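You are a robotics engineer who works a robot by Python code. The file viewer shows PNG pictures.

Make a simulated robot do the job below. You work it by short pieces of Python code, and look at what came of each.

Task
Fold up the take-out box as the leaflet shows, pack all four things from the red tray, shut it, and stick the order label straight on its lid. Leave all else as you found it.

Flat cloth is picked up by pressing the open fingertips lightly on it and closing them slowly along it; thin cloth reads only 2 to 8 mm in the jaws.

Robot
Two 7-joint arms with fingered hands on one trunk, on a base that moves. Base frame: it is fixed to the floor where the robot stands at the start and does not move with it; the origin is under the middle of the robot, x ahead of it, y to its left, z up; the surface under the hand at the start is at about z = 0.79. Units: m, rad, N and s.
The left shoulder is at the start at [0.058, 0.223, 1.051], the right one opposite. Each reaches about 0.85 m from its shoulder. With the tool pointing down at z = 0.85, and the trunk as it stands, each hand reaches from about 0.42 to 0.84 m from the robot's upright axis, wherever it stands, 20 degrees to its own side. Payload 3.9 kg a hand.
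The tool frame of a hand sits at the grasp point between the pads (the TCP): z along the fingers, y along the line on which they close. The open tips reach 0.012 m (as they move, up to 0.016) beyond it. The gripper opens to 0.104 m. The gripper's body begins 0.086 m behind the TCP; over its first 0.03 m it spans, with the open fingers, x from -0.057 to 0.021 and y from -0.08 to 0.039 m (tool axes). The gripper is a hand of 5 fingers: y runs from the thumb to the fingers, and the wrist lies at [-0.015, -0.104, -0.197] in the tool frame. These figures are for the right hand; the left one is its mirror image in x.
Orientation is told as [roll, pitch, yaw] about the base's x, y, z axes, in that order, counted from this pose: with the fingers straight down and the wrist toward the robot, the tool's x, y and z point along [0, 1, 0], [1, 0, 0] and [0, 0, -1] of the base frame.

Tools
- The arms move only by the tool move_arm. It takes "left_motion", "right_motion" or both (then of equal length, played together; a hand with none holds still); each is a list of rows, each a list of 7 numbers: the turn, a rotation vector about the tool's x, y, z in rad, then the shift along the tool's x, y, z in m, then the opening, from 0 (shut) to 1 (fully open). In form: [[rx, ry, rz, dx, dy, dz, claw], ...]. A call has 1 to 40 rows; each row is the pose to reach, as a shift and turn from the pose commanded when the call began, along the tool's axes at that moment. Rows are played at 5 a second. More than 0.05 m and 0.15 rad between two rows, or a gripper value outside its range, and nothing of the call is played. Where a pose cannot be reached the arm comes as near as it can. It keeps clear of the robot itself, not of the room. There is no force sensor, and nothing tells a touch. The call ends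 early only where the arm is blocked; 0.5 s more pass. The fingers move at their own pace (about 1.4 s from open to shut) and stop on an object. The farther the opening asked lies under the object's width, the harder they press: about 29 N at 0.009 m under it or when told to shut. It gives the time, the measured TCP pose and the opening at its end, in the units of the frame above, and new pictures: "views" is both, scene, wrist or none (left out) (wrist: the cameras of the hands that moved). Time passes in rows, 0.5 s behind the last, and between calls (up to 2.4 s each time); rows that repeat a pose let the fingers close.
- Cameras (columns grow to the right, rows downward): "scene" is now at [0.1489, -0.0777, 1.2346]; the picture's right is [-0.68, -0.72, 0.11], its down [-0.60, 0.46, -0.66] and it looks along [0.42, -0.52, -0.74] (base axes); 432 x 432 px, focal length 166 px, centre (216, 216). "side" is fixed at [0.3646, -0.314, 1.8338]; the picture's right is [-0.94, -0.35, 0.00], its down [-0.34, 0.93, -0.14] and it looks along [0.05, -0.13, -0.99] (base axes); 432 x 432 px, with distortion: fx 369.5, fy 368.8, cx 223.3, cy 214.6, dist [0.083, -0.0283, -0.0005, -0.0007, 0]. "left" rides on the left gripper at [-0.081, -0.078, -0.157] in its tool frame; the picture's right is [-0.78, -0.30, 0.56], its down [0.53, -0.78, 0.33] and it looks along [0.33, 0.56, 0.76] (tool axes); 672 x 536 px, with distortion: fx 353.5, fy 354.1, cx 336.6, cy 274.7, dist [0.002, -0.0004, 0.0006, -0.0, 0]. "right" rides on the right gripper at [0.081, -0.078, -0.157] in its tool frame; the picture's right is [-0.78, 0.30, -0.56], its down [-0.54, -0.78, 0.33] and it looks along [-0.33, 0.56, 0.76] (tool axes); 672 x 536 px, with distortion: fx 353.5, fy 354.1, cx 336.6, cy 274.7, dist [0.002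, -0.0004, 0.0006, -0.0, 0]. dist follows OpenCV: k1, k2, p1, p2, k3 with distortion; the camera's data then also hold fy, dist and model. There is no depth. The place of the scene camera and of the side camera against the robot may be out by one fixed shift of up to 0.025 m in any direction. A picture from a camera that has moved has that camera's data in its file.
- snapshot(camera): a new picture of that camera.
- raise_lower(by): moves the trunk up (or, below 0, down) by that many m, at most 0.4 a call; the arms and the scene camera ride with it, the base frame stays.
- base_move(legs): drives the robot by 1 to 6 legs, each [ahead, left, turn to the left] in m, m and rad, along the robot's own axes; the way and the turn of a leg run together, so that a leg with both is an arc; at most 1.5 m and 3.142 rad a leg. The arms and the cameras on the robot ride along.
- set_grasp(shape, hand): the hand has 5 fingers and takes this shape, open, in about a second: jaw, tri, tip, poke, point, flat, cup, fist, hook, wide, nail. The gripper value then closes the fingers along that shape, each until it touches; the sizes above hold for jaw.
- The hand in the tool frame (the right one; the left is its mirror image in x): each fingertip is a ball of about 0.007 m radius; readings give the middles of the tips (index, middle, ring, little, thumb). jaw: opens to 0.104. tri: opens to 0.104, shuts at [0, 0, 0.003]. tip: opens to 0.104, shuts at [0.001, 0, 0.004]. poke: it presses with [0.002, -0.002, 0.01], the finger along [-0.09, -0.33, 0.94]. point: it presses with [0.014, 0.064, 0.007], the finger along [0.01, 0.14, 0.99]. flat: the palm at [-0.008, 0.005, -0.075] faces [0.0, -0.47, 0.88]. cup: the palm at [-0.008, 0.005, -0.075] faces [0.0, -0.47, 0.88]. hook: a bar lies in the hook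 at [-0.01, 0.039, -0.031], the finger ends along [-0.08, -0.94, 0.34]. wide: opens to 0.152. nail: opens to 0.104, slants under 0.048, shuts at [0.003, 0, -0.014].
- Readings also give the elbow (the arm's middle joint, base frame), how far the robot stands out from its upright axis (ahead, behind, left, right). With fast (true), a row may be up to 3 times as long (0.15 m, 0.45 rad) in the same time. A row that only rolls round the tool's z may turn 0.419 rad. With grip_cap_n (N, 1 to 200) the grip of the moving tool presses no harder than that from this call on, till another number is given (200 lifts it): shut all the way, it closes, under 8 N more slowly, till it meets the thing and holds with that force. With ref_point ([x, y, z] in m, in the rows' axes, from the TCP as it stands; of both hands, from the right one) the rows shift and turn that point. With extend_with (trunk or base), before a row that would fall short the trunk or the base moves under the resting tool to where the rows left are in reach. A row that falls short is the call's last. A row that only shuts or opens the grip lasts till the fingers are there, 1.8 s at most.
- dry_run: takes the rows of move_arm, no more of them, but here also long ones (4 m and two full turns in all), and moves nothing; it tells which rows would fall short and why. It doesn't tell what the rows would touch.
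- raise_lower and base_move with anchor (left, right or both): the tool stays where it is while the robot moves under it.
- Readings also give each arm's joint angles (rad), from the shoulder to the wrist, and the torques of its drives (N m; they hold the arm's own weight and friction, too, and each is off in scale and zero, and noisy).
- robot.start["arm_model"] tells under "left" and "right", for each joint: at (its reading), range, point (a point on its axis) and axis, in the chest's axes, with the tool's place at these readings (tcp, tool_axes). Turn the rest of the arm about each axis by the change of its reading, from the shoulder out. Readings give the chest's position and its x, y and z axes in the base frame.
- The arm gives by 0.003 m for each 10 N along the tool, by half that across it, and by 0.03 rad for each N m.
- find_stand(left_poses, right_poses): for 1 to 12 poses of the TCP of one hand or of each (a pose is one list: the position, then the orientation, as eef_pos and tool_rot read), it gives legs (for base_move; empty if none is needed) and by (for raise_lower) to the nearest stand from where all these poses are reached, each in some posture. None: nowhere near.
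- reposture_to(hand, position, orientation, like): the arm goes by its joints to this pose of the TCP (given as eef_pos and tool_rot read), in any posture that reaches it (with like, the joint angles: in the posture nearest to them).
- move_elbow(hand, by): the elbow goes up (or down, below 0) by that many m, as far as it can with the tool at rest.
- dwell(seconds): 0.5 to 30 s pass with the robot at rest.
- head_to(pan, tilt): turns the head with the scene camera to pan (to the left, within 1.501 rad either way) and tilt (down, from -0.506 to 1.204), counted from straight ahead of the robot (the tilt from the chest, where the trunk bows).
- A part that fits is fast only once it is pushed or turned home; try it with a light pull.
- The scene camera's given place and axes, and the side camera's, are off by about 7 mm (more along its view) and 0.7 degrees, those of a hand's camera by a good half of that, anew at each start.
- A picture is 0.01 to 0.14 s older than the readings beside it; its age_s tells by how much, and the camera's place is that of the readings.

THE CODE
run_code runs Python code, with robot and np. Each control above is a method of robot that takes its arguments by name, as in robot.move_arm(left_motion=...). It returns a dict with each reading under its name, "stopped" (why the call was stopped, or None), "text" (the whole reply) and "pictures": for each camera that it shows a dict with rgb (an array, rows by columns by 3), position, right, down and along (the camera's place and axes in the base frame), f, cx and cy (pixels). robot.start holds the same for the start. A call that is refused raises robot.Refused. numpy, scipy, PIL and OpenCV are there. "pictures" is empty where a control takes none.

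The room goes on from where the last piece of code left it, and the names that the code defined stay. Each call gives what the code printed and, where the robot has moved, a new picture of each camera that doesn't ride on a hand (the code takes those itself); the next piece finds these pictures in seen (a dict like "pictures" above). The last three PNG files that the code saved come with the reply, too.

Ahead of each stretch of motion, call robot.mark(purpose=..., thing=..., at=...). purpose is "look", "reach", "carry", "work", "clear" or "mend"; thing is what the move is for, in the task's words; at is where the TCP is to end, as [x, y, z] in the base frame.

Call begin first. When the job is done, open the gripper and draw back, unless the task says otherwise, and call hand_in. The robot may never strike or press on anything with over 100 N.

Request:
begin()

```text
The code runs in /workdir/runs/start0.
time: 0.0
left_eef_pos: [0.5014, -0.0392, 0.9823]
left_tool_rot: [0.003, 0.0, 0.0]
left_width: 0.1036
left_shape: jaw
left_fingertips: [[-0.0057, 0.058, 0.0027], [0.0107, 0.0594, 0.0037], [0.0282, 0.0604, 0.0007], [0.0425, 0.0568, -0.0195], [-0.0003, -0.0593, 0.0023]]
left_joint angles: [1.632, 0.098, -1.03, 1.733, 0.819, -2.011, 1.248]
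left_joint torques: [15.89, -1.25, 5.63, 1.65, -0.88, 0.16, -0.11]
left_elbow: [0.3833, 0.2407, 1.0268]
right_eef_pos: [0.2912, -0.4029, 1.0811]
right_tool_rot: [0.001, 0.0, -0.001]
right_width: 0.1035
right_shape: jaw
right_fingertips: [[0.0066, 0.058, 0.0029], [-0.0108, 0.0589, 0.0037], [-0.0283, 0.0589, 0.0002], [-0.0429, 0.0577, -0.019], [0.0003, -0.0596, 0.0016]]
right_joint angles: [1.066, 2.334, -0.375, 2.19, 2.19, -1.152, 0.236]
right_joint torques: [-0.65, 8.85, 4.23, -3.15, -0.15, 1.11, 0.01]
right_elbow: [-0.1045, -0.4643, 1.2024]
trunk travel left (down, up): [-0.175, 0.216]
robot x, y, heading: [0.001, -0.0019, -0.001]
stands out: [0.578, 0.424, 0.302, 0.541]
chest position: [0.0189, -0.0008, 1.0568]
chest axes: [[0.986, 0.0003, -0.167], [0.0, 1.0, 0.0019], [0.167, -0.0019, 0.986]]
head pan, tilt: [-0.764, 0.723]
at 0 s; pictures: scene, side
```

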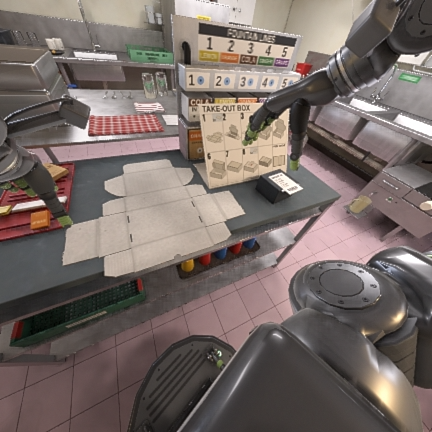

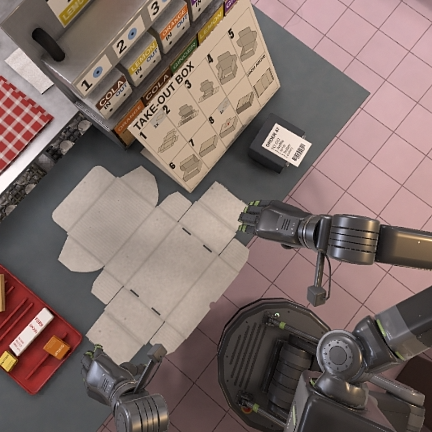

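```python
import numpy as np, cv2, os
from PIL import Image
print(robot.start.keys())
print(robot.start['arm_model'])
P={}
for c in ['scene','side','left','right']:
    r=robot.snapshot(camera=c)
    p=r['pictures'][c]; P[c]=p
    print(c,{k:v for k,v in p.items() if k!='rgb'})
def save(img,name,s=1,crop=None):
    if crop: img=img[crop[1]:crop[3],crop[0]:crop[2]]
    im=cv2.resize(img,None,fx=s,fy=s,interpolation=cv2.INTER_CUBIC)
    Image.fromarray(im).save(name)
save(P['side']['rgb'],'side.png',3)
save(P['left']['rgb'],'left.png',1.5)
save(P['right']['rgb'],'right.png',1.5)
```

```text
dict_keys(['stopped', 'text', 'time', 'left_eef_pos', 'left_tool_rot', 'left_width', 'left_shape', 'left_fingertips', 'left_joint angles', 'left_joint torques', 'left_elbow', 'right_eef_pos', 'right_tool_rot', 'right_width', 'right_shape', 'right_fingertips', 'right_joint angles', 'right_joint torques', 'right_elbow', 'trunk travel left (down, up)', 'robot x, y, heading', 'stands out', 'chest position', 'chest axes', 'head pan, tilt', 'pictures', 'arm_model'])
{'left': {'at': [1.63206, 0.09704, -1.03009, 1.73398, 0.81804, -2.00992, 1.24704], 'range': [[-1.15192, 2.96706], [-0.40143, 2.56563], [-2.56563, 2.56563], [0.03491, 2.51327], [-2.86234, 2.86234], [-2.00713, 2.00713], [-3.00197, 3.00197]], 'point': [[0.0394, 0.1555, 0.0003], [0.0395, 0.225, 0.0001], [0.1371, 0.2345, 0.0061], [0.3659, 0.2397, 0.0306], [0.3749, 0.1559, 0.0822], [0.3521, -0.0203, 0.1858], [0.392, -0.0204, 0.148]], 'axis': [[-0.0003, -1.0, 0.0019], [-0.0617, 0.0019, 0.9981], [-0.9934, -0.0967, -0.0612], [0.1025, -0.5139, -0.8517], [0.1112, 0.8567, -0.5036], [-0.6514, -0.3199, -0.688], [-0.7266, 0.0019, 0.687]], 'slides': [False, False, False, False, False, False, False], 'tcp': [0.488, -0.0358, 0.0088], 'tool_axes':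 [[0.0, 1.0, -0.0027], [0.986, 0.0005, 0.1668], [0.1668, -0.0027, -0.986]]}, 'right': {'at': [1.06675, 2.33298, -0.37525, 2.19021, 2.19039, -1.15157, 0.23579], 'range': [[-1.15192, 2.96706], [-0.40143, 2.56563], [-2.56563, 2.56563], [0.03491, 2.51327], [-2.86234, 2.86234], [-2.00713, 2.00713], [-3.00197, 3.00197]], 'point': [[0.0393, -0.1516, 0.0008], [0.0393, -0.2211, 0.001], [-0.0201, -0.2921, 0.0338], [-0.1453, -0.4628, 0.1243], [-0.0596, -0.4568, 0.1731], [0.1267, -0.4127, 0.2483], [0.1667, -0.4128, 0.2105]], 'axis': [[-0.0003, -1.0, 0.0019], [-0.4825, -0.0015, -0.8759], [-0.605, -0.7225, 0.3345], [-0.4124, 0.6438, 0.6446], [0.9058, 0.2143, 0.3655], [0.1603, -0.9719, 0.1724], [0.7269, -0.0019, -0.6867]], 'slides': [False, False, False, False, False, False, False], 'tcp': [0.2627, -0.3982, 0.0712], 'tool_axes': [[0.0001, 1.0, -0.0026], [0.9859, 0.0003, 0.1673], [0.1673, -0.0026, -0.9859]]}}
scene {'position': array([ 0.1489, -0.0777,  1.2346]), 'right': array([-0.6828, -0.7216,  0.1143]), 'down': array([-0.5959,  0.4595, -0.6587]), 'along': array([ 0.4228, -0.5179, -0.7437]), 'f': 165.5, 'cx': 216.0, 'cy': 216.0, 'age_s': 0.074}
side {'position': array([ 0.3646, -0.314 ,  1.8338]), 'right': array([-0.9378, -0.3471,  0.    ]), 'down': array([-0.3437,  0.9288, -0.1387]), 'along': array([ 0.0482, -0.1301, -0.9903]), 'f': 369.5, 'cx': 223.3, 'cy': 214.6, 'fy': 368.8, 'dist': array([ 0.083 , -0.0283, -0.0005, -0.0007,  0.    ]), 'model': 'radial', 'age_s': 0.073}
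left {'position': array([ 0.4239, -0.1212,  1.1406]), 'right': array([-0.2966, -0.7762, -0.5564]), 'down': array([-0.7778,  0.5343, -0.3308]), 'along': array([ 0.5541,  0.3347, -0.7622]), 'f': 353.5, 'cx': 336.6, 'cy': 274.7, 'fy': 354.1, 'dist': array([ 0.002 , -0.0004,  0.0006, -0.    ,  0.    ]), 'model': 'radial', 'age_s': 0.082}
right {'position': array([ 0.2126, -0.3216,  1.2384]), 'right': array([ 0.296 , -0.7765,  0.5562]), 'down': array([-0.7767, -0.5347, -0.3329]), 'along': array([ 0.5559, -0.3335, -0.7614]), 'f': 353.5, 'cx': 336.6, 'cy': 274.7, 'fy': 354.1, 'dist': array([ 0.002 , -0.0004,  0.0006, -0.    ,  0.    ]), 'model': 'radial', 'age_s': 0.084}
at 0 s; pictures: side.png, left.png, right.png
```

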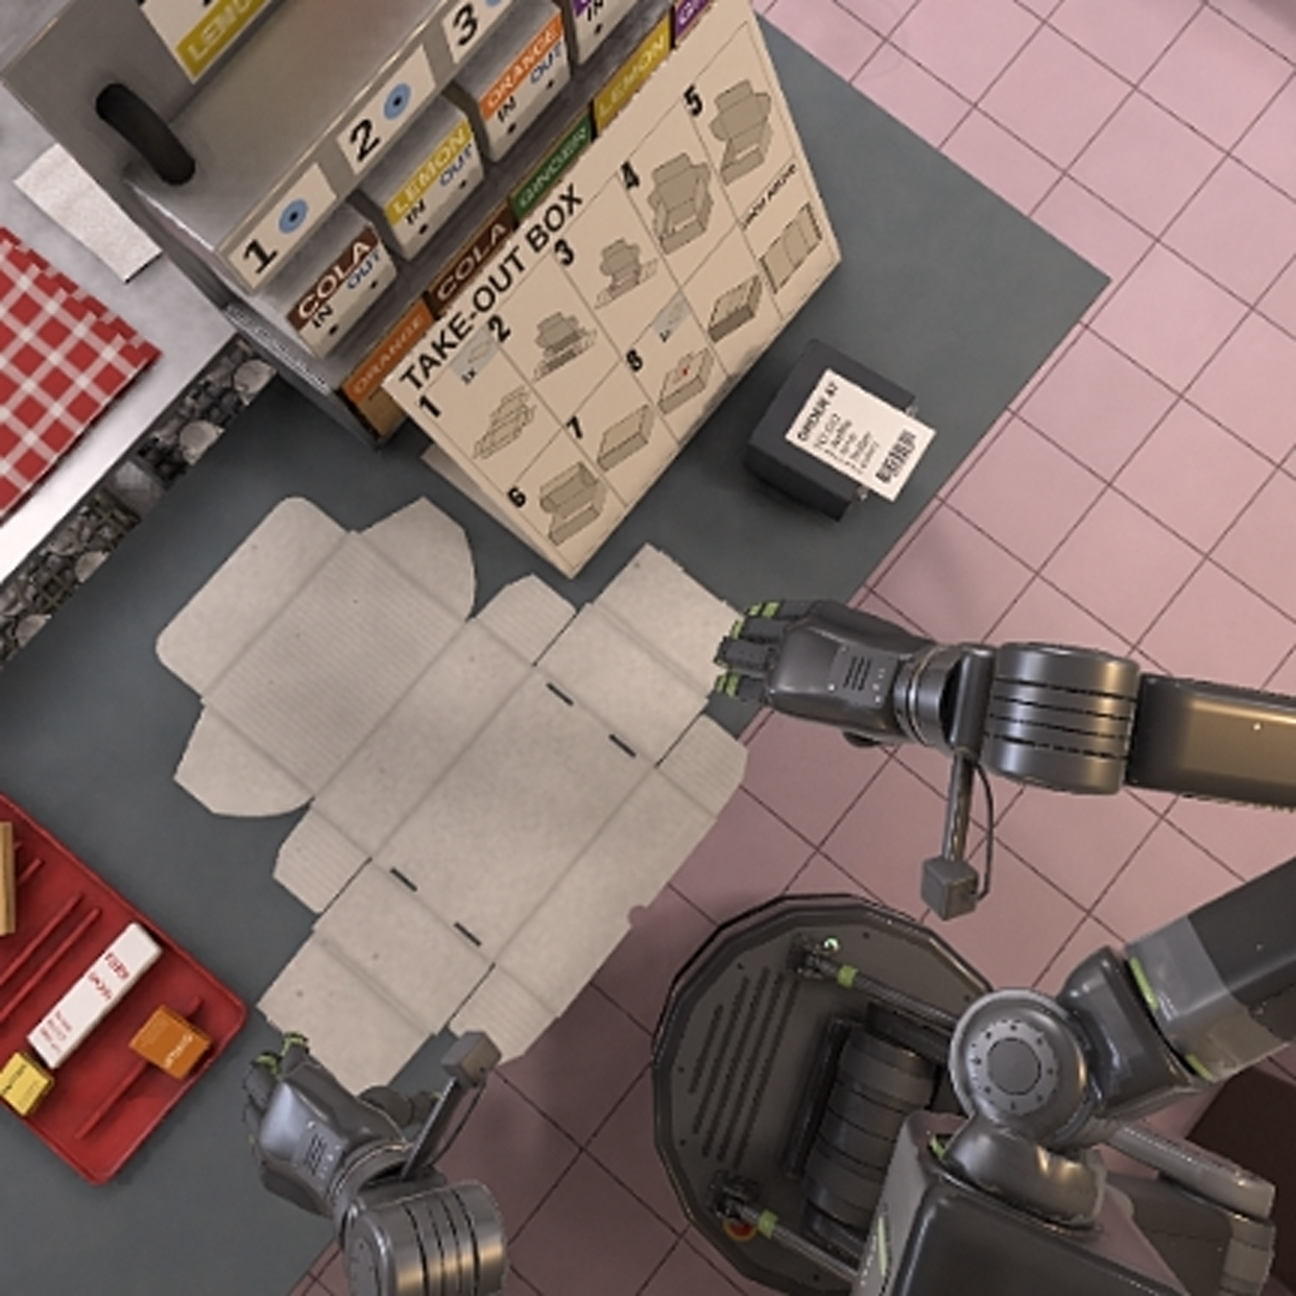

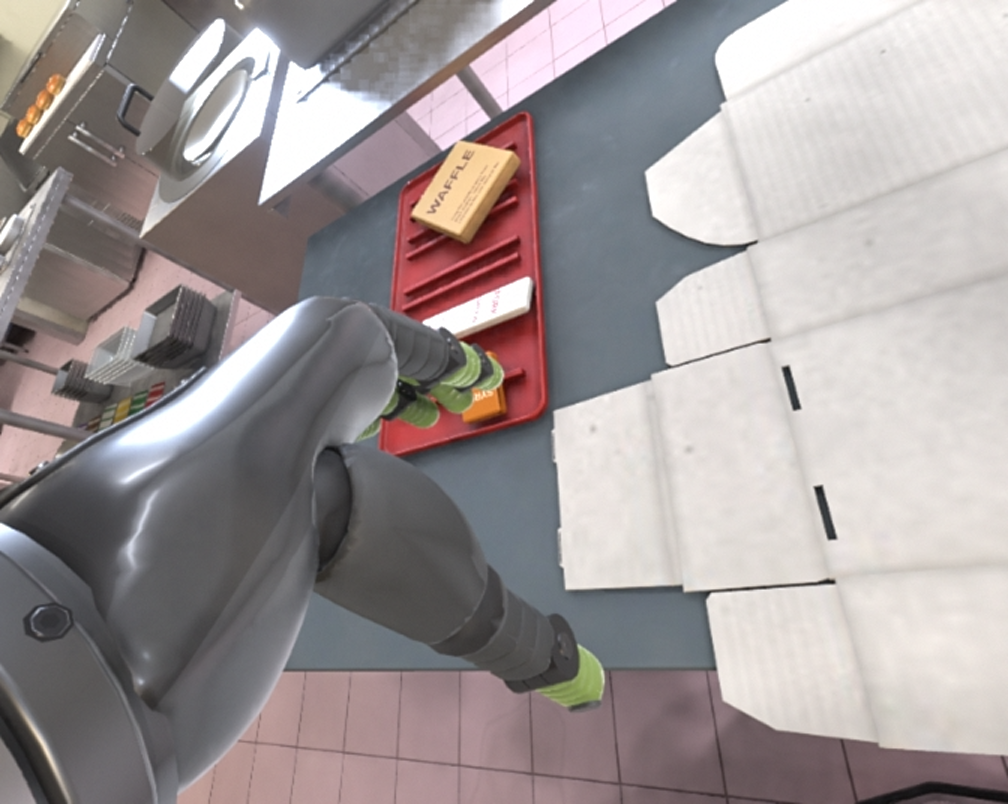

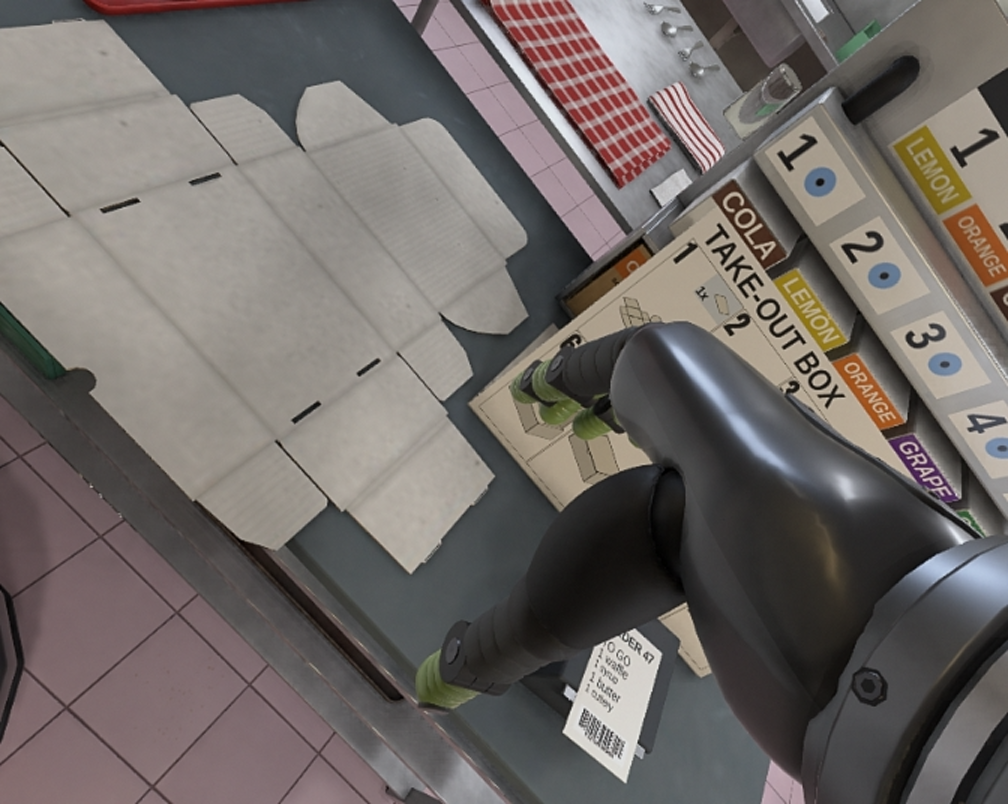

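```python
def K(p):
    return np.array([[p['f'],0,p['cx']],[0,p.get('fy',p['f']),p['cy']],[0,0,1.]])
def Rm(p): return np.array([p['right'],p['down'],p['along']])
def dist(p): return np.array(p.get('dist',np.zeros(5)),float)
def ray(p,uv):
    uv=np.array(uv,float).reshape(-1,1,2)
    n=cv2.undistortPoints(uv,K(p),dist(p)).reshape(-1,2)
    d=np.c_[n,np.ones(len(n))]@Rm(p)
    return d/np.linalg.norm(d,axis=1,keepdims=True)
def onz(p,uv,z):
    d=ray(p,uv); o=np.array(p['position'])
    t=(z-o[2])/d[:,2]
    return o+d*t[:,None]
def proj(p,X):
    X=np.array(X,float).reshape(-1,3)
    c=(X-np.array(p['position']))@Rm(p).T
    uv,_=cv2.projectPoints(c,np.zeros(3),np.zeros(3),K(p),dist(p))
    return uv.reshape(-1,2)
def tri(obs):
    A=np.zeros((3,3));b=np.zeros(3)
    for p,uv in obs:
        d=ray(p,uv)[0];o=np.array(p['position']);M=np.eye(3)-np.outer(d,d);A+=M;b+=M@o
    X=np.linalg.solve(A,b)
    return X,[np.round(proj(p,X)[0]-np.array(uv),1) for p,uv in obs]
# average a few frames
def avg(c,n=6):
    ims=[]
    for i in range(n):
        p=robot.snapshot(camera=c)['pictures'][c]; ims.append(p['rgb'].astype(float))
    p=dict(p); p['rgb']=np.clip(np.mean(ims,0),0,255).astype(np.uint8); return p
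for c in P: P[c]=avg(c)
P0=dict(P)
src=np.float32([[383,378],[745,-30],[840,257],[571,577]])/3
dst=np.float32([[0,0],[1400,0],[1400,900],[0,900]])
H=cv2.getPerspectiveTransform(src,dst)
Image.fromarray(cv2.warpPerspective(P['side']['rgb'],H,(1400,900),flags=cv2.INTER_CUBIC)).save('leaf.png')
save(P['scene']['rgb'],'scene.png',3)
save(P['scene']['rgb'],'scene2.png',10,(190,90,310,205))
```

```text
at 0 s; pictures: leaf.png, scene.png, scene2.png
```

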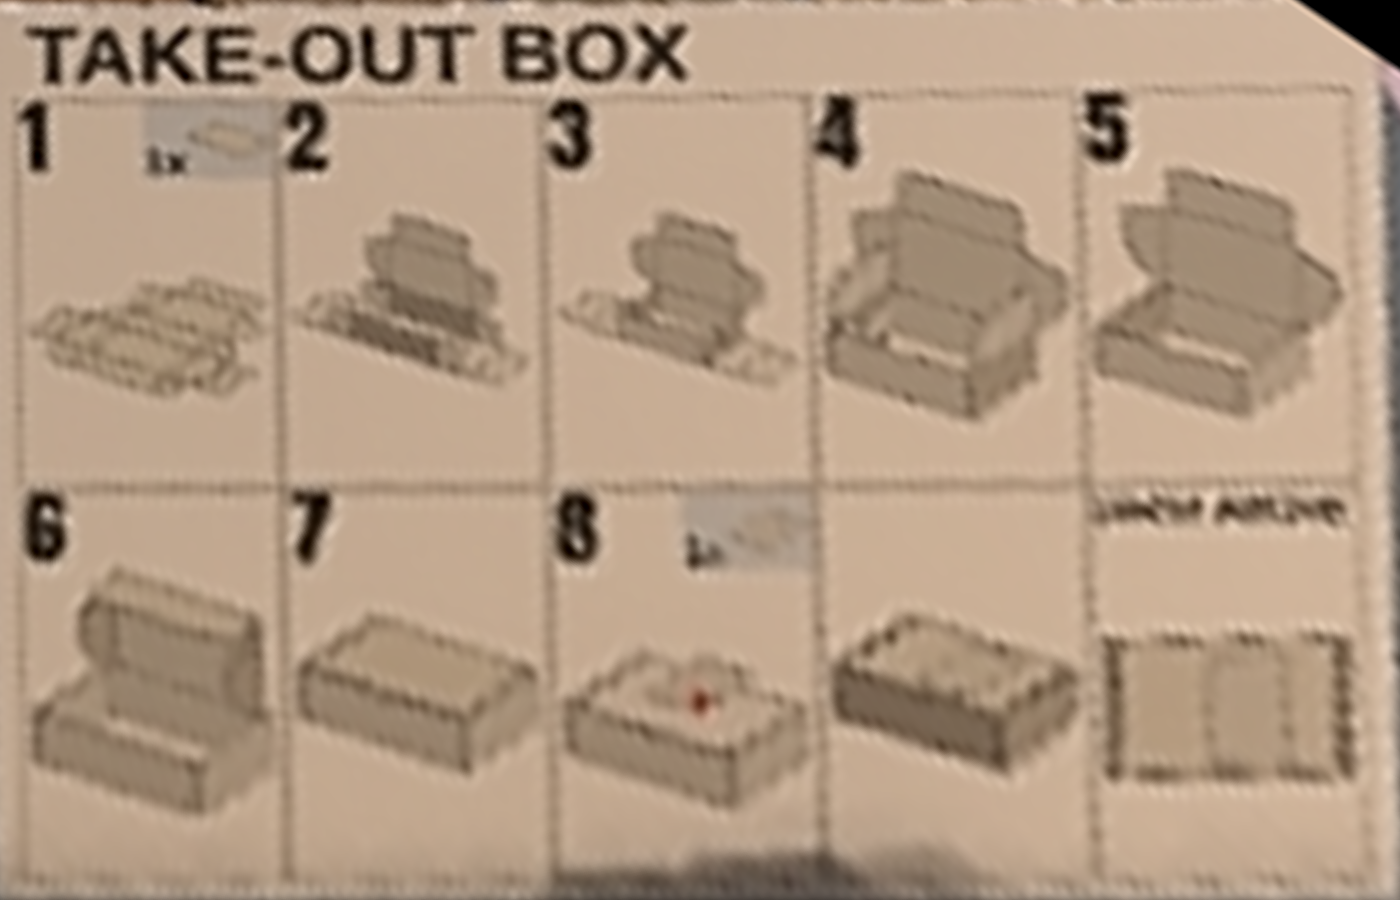

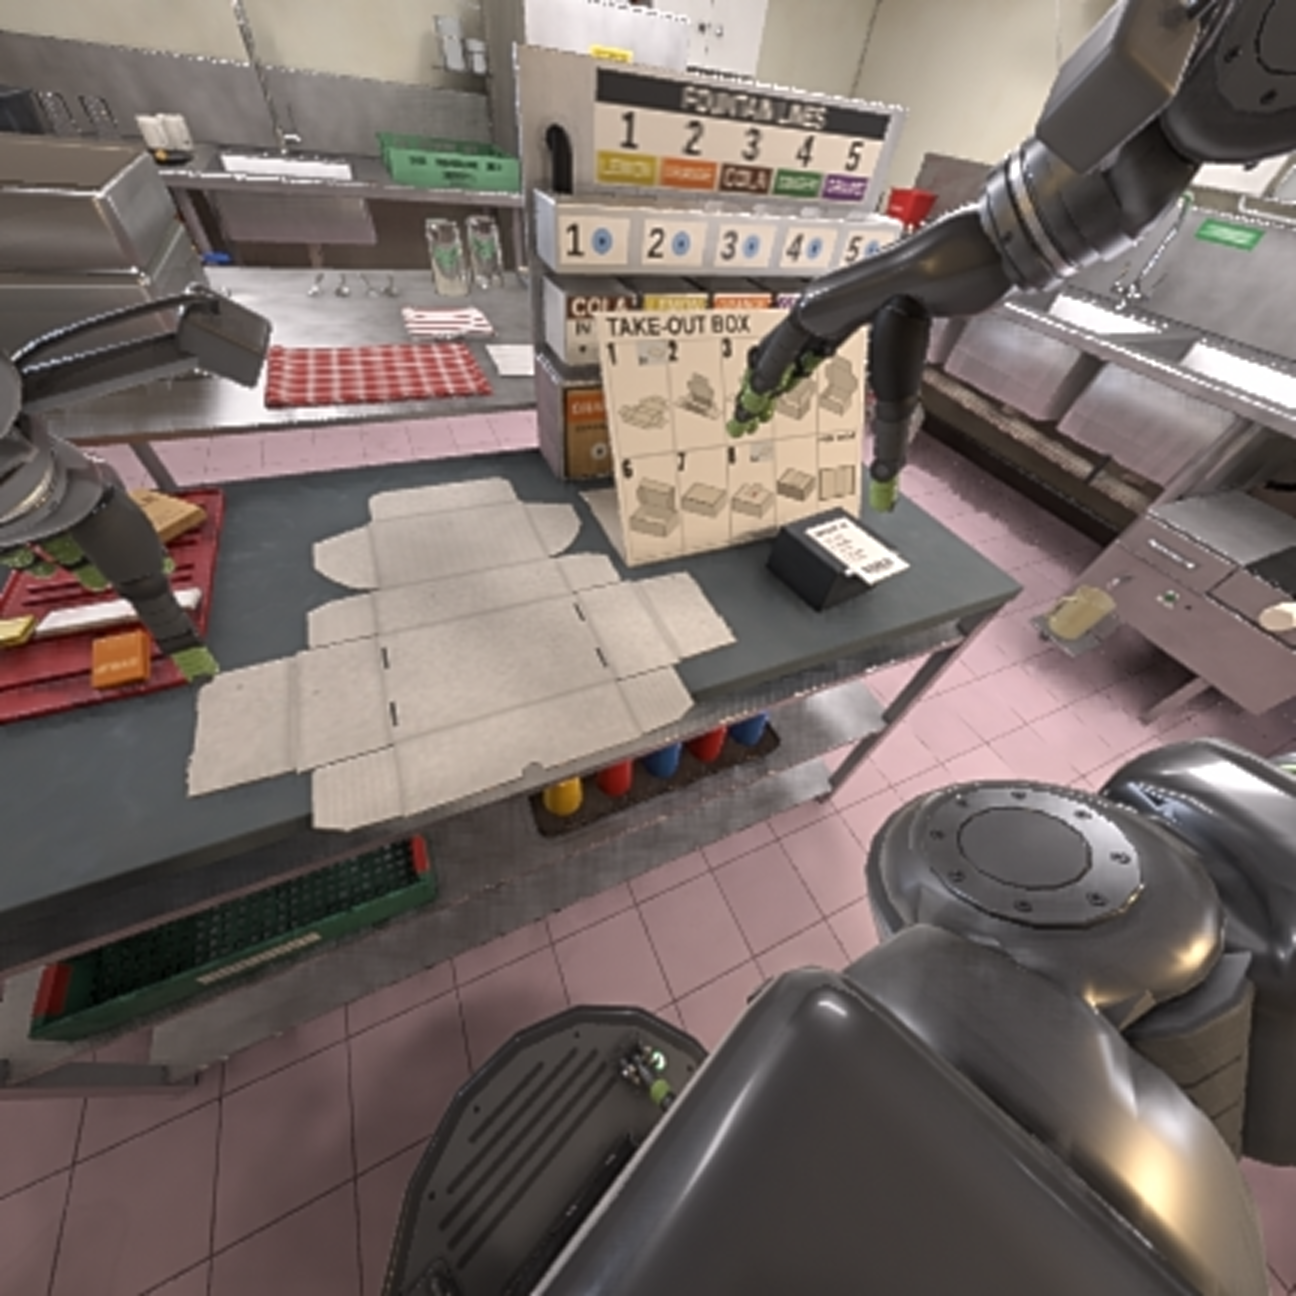

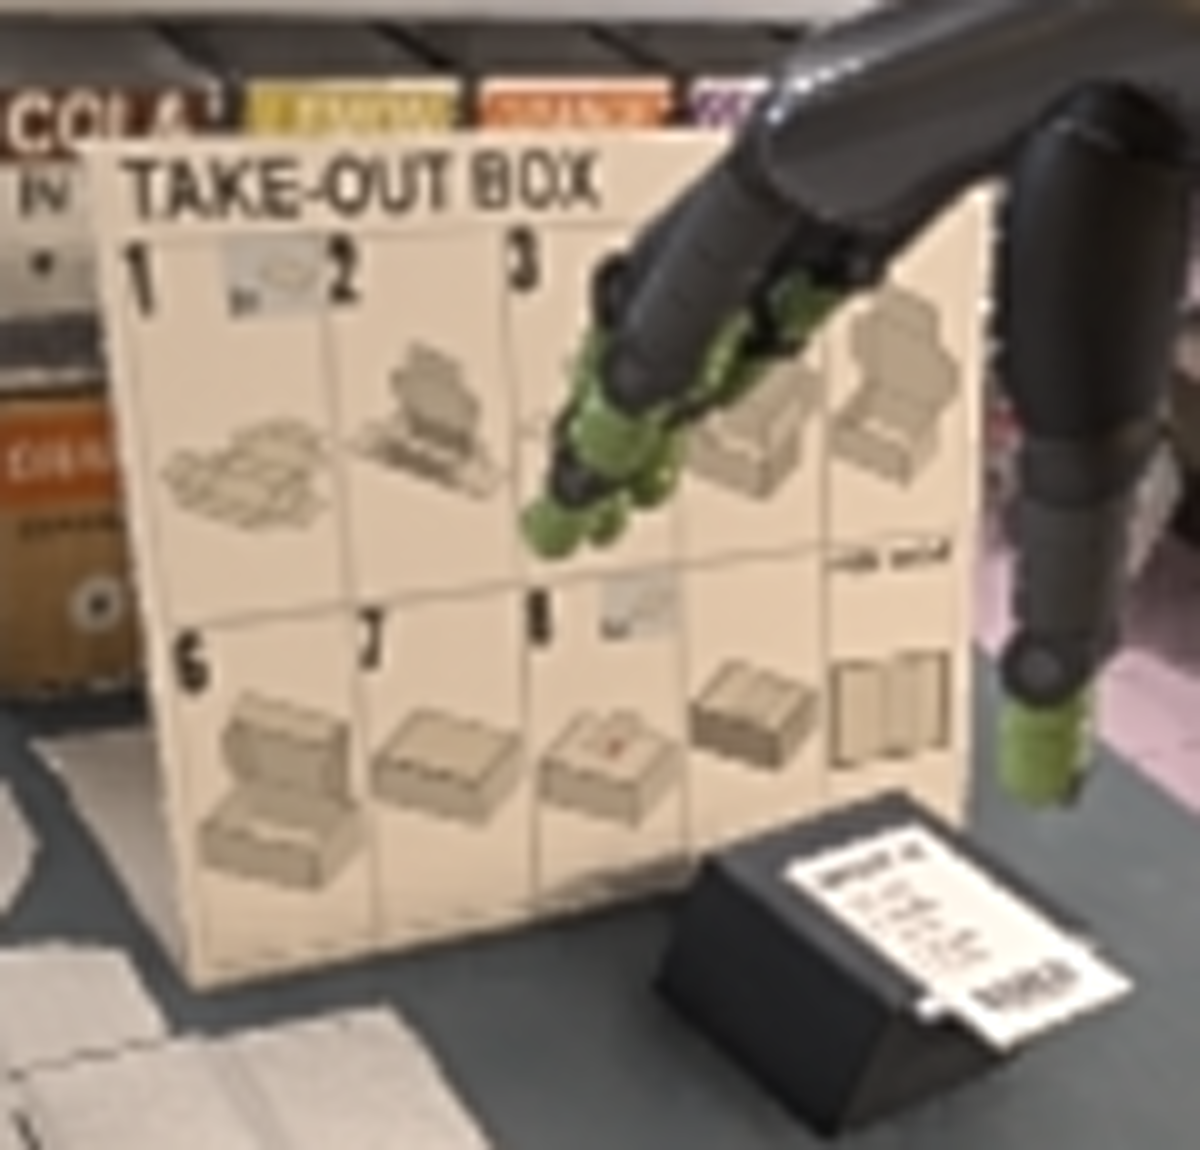

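```python
L,R,S,C=P['left'],P['right'],P['side'],P['scene']
f=lambda u,s:(np.array(u,float)+0.5)/s-0.5
pts={
'slotLB':[(L,f((792,388),1.5)),(R,f((205,179),1.5)),(S,f((403,880),3)),(C,f((386,657),3))],
'slotLF':[(L,f((825,512),1.5)),(R,f((120,205),1.5)),(S,f((468,934),3)),(C,f((394,713),3))],
'slotRB':[(R,f((369,368),1.5)),(S,f((560,693),3)),(C,f((580,611),3))],
'slotRF':[(R,f((306,412),1.5)),(S,f((622,745),3)),(C,f((602,657),3))],
}
for k,o in pts.items():
    print(k,*tri(o))
    if len(o)==4: print('  LR',tri(o[:2]))
    for p,uv in o: print('    ',np.round(onz(p,uv,0.793)[0],4))
def ortho(p,z,cen,ang,w,h,res=0.0006):
    # picture: up = direction ang, 
    u=np.array([np.cos(ang),np.sin(ang)]); r=np.array([u[1],-u[0]])
    jj,ii=np.meshgrid(np.arange(int(w/res)),np.arange(int(h/res)))
    xy=np.array(cen)+((jj-w/res/2)*res)[...,None]*r+((h/res/2-ii)*res)[...,None]*u
    X=np.concatenate([xy,np.full(xy.shape[:2]+(1,),z)],-1)
    uv=proj(p,X.reshape(-1,3)).reshape(xy.shape).astype(np.float32)
    return cv2.remap(p['rgb'],uv[...,0],uv[...,1],cv2.INTER_CUBIC)
```

```text
slotLB [ 0.5714094  -0.15551718  0.78443305] [array([-3.8,  0.5]), array([ 1.3, -0.9]), array([-0.9,  1.7]), array([2.8, 0. ])]
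  LR (array([ 0.56713887, -0.15721457,  0.78828389]), [array([-0.1,  1.4]), array([ 1. , -0.2])])
     [ 0.5664 -0.1575  0.793 ]
     [ 0.5621 -0.1584  0.793 ]
     [ 0.5692 -0.162   0.793 ]
     [ 0.5688 -0.1472  0.793 ]
slotLF [ 0.49678424 -0.12966002  0.78475288] [array([-3.6, -1.5]), array([ 1.4, -0.6]), array([-1. ,  2.4]), array([ 3.2, -0.1])]
  LR (array([ 0.49339816, -0.13090112,  0.7879054 ]), [array([-0.1,  0.6]), array([ 0.5, -0.1])])
     [ 0.4928 -0.1311  0.793 ]
     [ 0.4898 -0.1328  0.793 ]
     [ 0.4957 -0.1377  0.793 ]
     [ 0.4956 -0.1215  0.793 ]
slotRB [ 0.50074023 -0.36847239  0.78241557] [array([ 1.6, -2.2]), array([-1.2,  0.9]), array([1.6, 0.8])]
     [ 0.4894 -0.3671  0.793 ]
     [ 0.4972 -0.3714  0.793 ]
     [ 0.4997 -0.3596  0.793 ]
slotRF [ 0.4275395  -0.34258497  0.77907752] [array([ 2.4, -1.9]), array([-1.,  1.]), array([1.4, 0.8])]
     [ 0.417  -0.3407  0.793 ]
     [ 0.4252 -0.3459  0.793 ]
     [ 0.4247 -0.3329  0.793 ]
at 0 s; pictures: none, as the robot has not moved
```

```python
ANG=np.radians(-19.5)
U=np.array([np.cos(ANG),np.sin(ANG),0]); V=np.array([-np.sin(ANG),np.cos(ANG),0]); Z=np.array([0,0,1.])
O=np.array([0.494,-0.249,0])
def W(u,v,z): return O+u*U+v*V+z*Z
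def B(X):
    X=np.array(X)-O; return np.stack([X@U,X@V,X[...,2]],-1)
def orthoB(p,z,u0,u1,v0,v1,res=0.0006,grid=0.05):
    h=int((u1-u0)/res); w=int((v1-v0)/res)
    jj,ii=np.meshgrid(np.arange(w),np.arange(h))
    uu=u1-ii*res; vv=v1-jj*res
    X=O+uu[...,None]*U+vv[...,None]*V+z*Z
    uv=proj(p,X.reshape(-1,3)).reshape(h,w,2).astype(np.float32)
    c=(X-np.array(p['position']))@np.array(p['along']); uv[c<0.02]=-10
    im=cv2.remap(p['rgb'],uv[...,0],uv[...,1],cv2.INTER_CUBIC).copy()
    if grid:
        for u in np.arange(np.ceil(u0/grid)*grid,u1,grid):
            i=int(round((u1-u)/res)); cv2.putText(im,'%.2f'%u,(2,i),0,0.45,(255,255,0),1)
            for v in np.arange(np.ceil(v0/grid)*grid,v1,grid):
                j=int(round((v1-v)/res)); cv2.drawMarker(im,(j,i),(255,0,255),0,7,1)
        for v in np.arange(np.ceil(v0/grid)*grid,v1,grid):
            j=int(round((v1-v)/res)); cv2.putText(im,'%.2f'%v,(j-15,12),0,0.45,(255,255,0),1)
    return im
for n,p in [('s',S),('l',L),('r',R)]:
    Image.fromarray(orthoB(p,0.787,-0.2,0.4,-0.35,0.35,0.0005)).save('o'+n+'.png')
```

```text
at 0 s; pictures: os.png, ol.png, or.png
```

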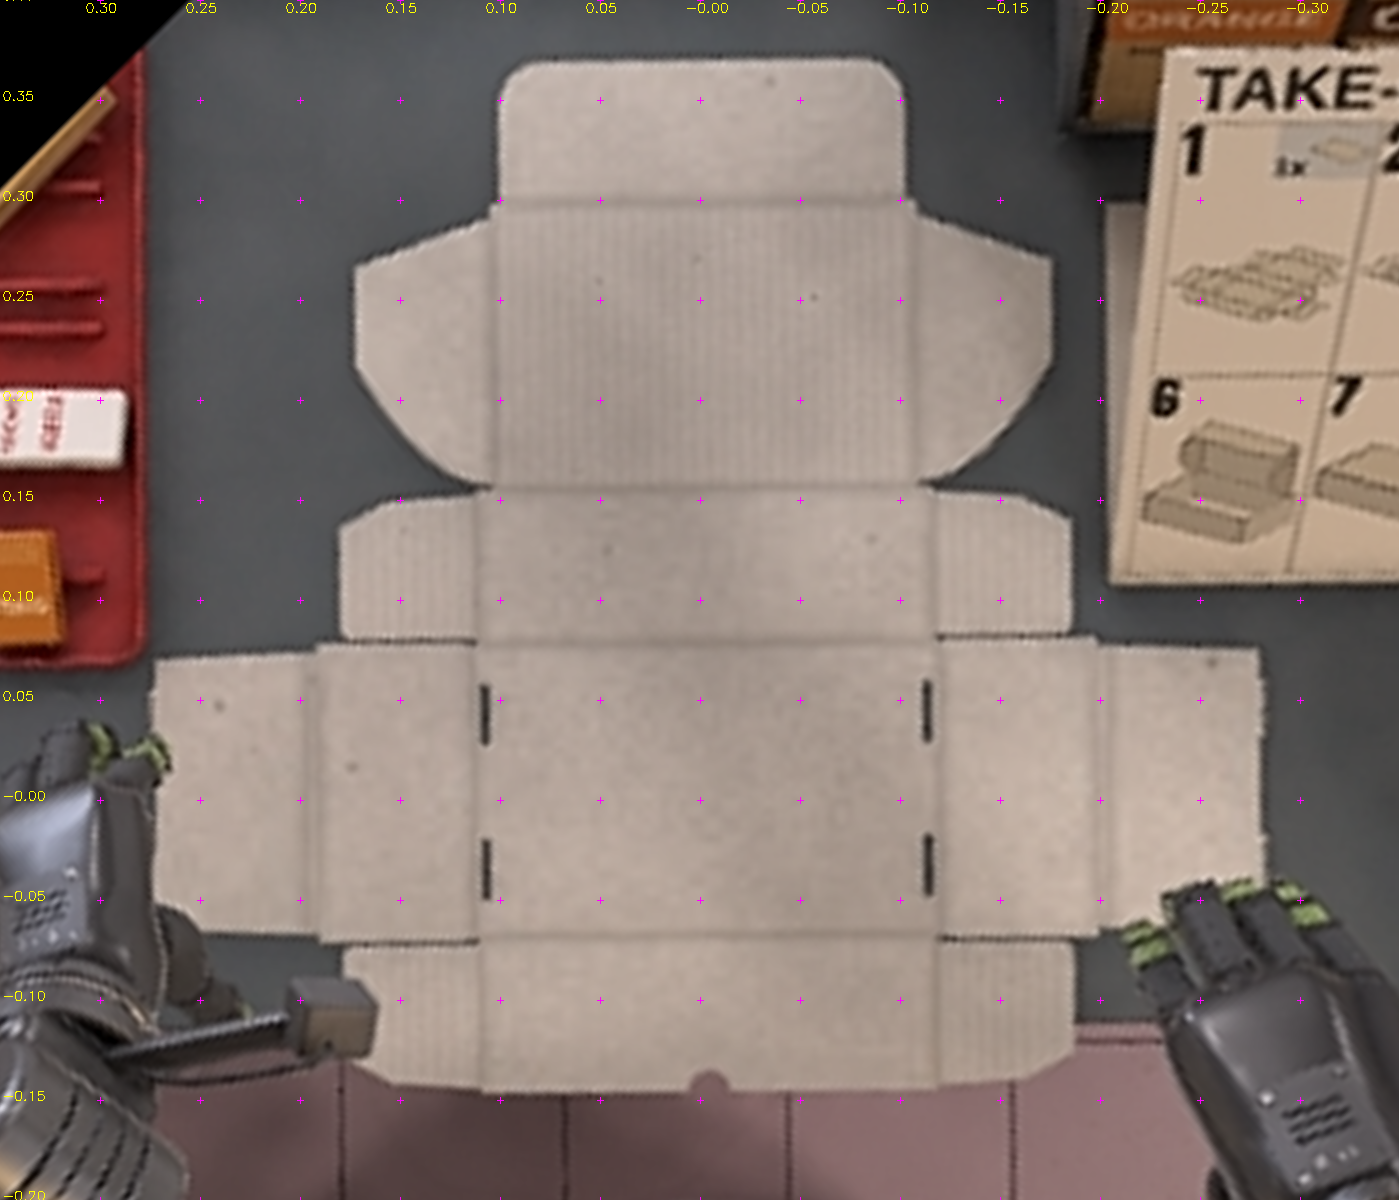

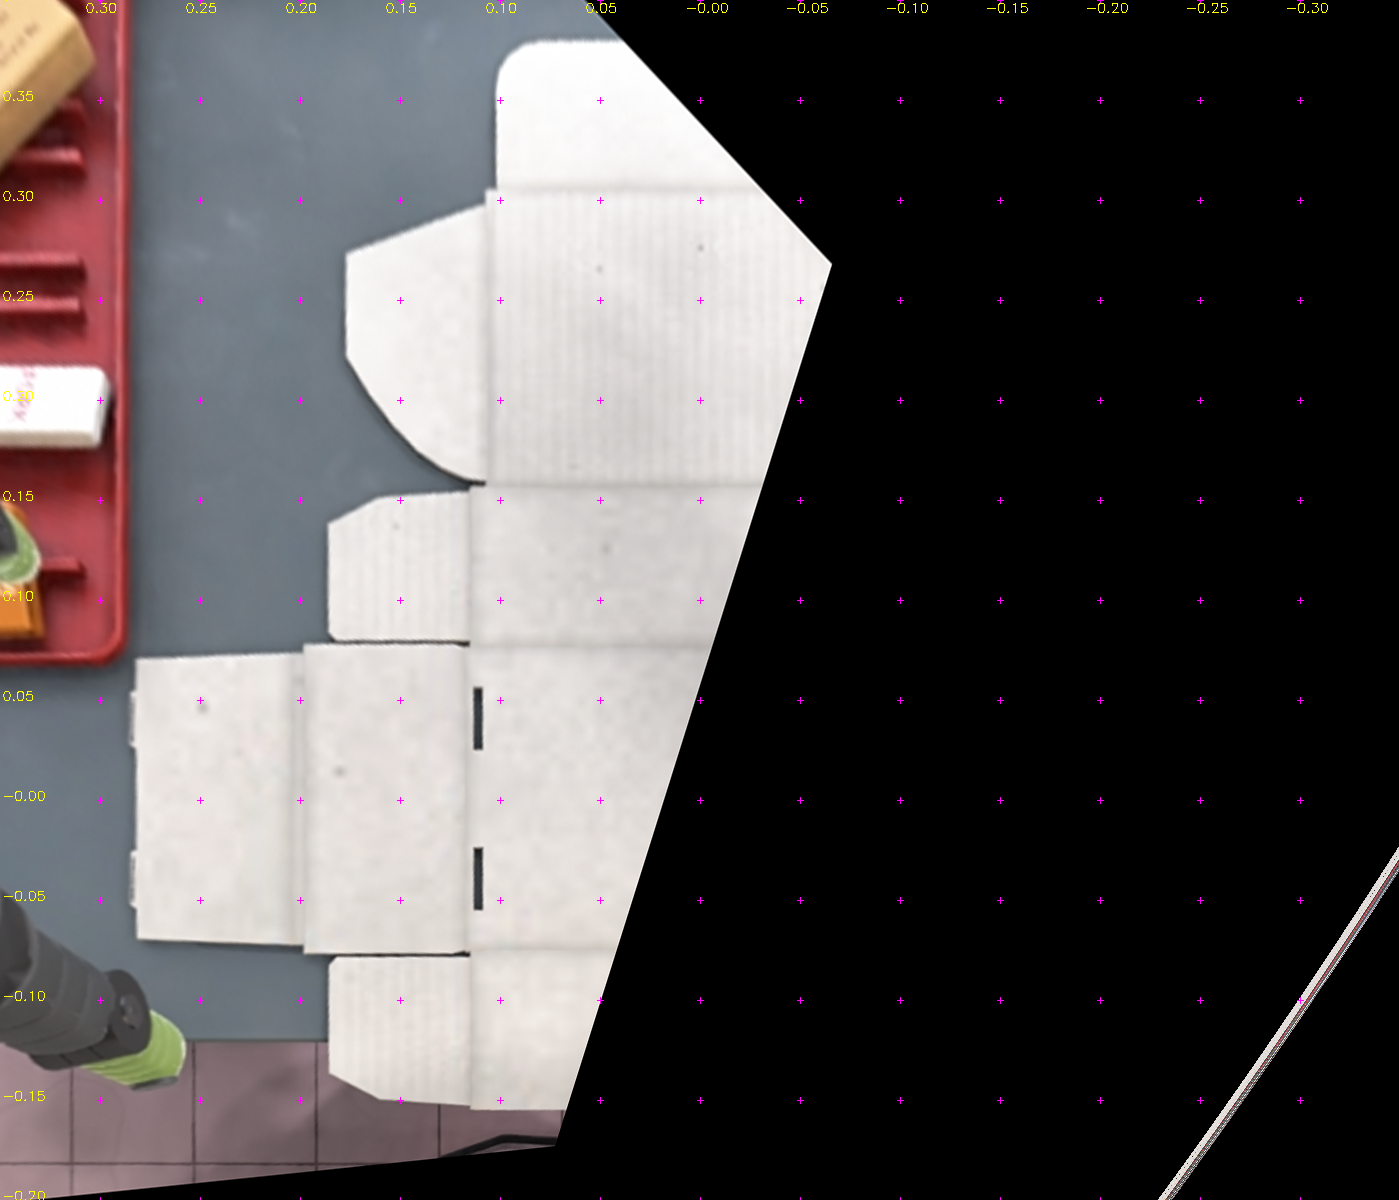

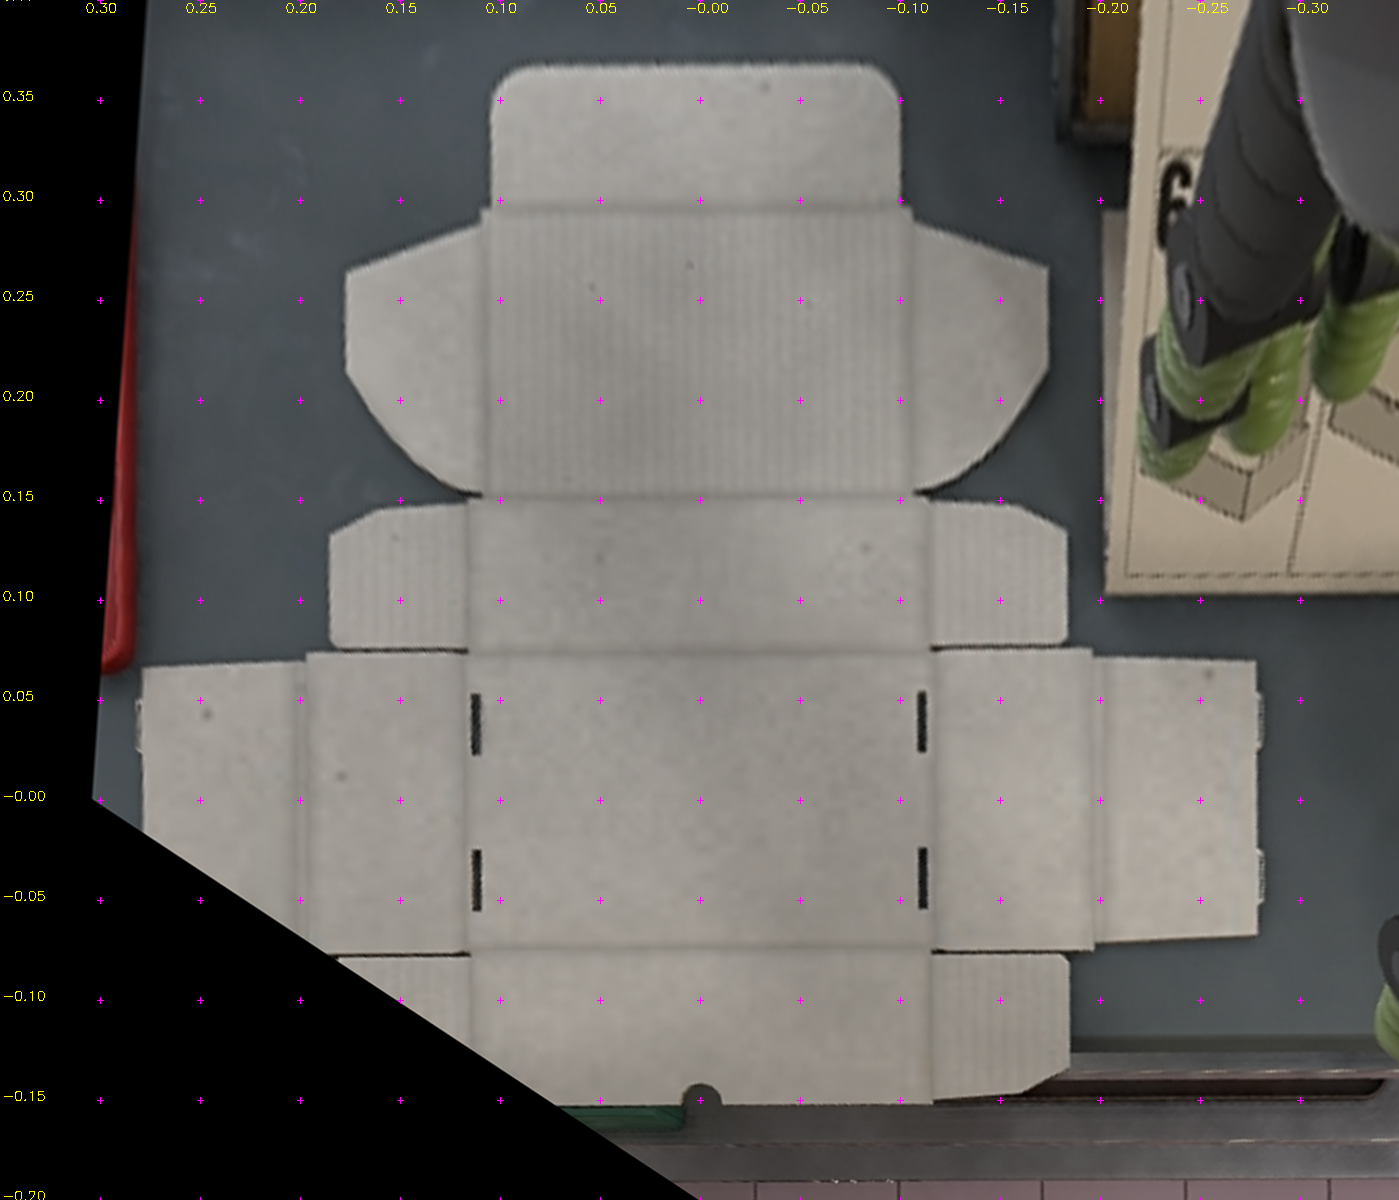

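```python
save(L['rgb'],'a.png',5,(330,240,580,510))
save(R['rgb'],'b.png',5,(150,180,400,490))
save(L['rgb'],'c.png',5,(220,60,520,310))
```

```text
at 0 s; pictures: a.png, b.png, c.png
```

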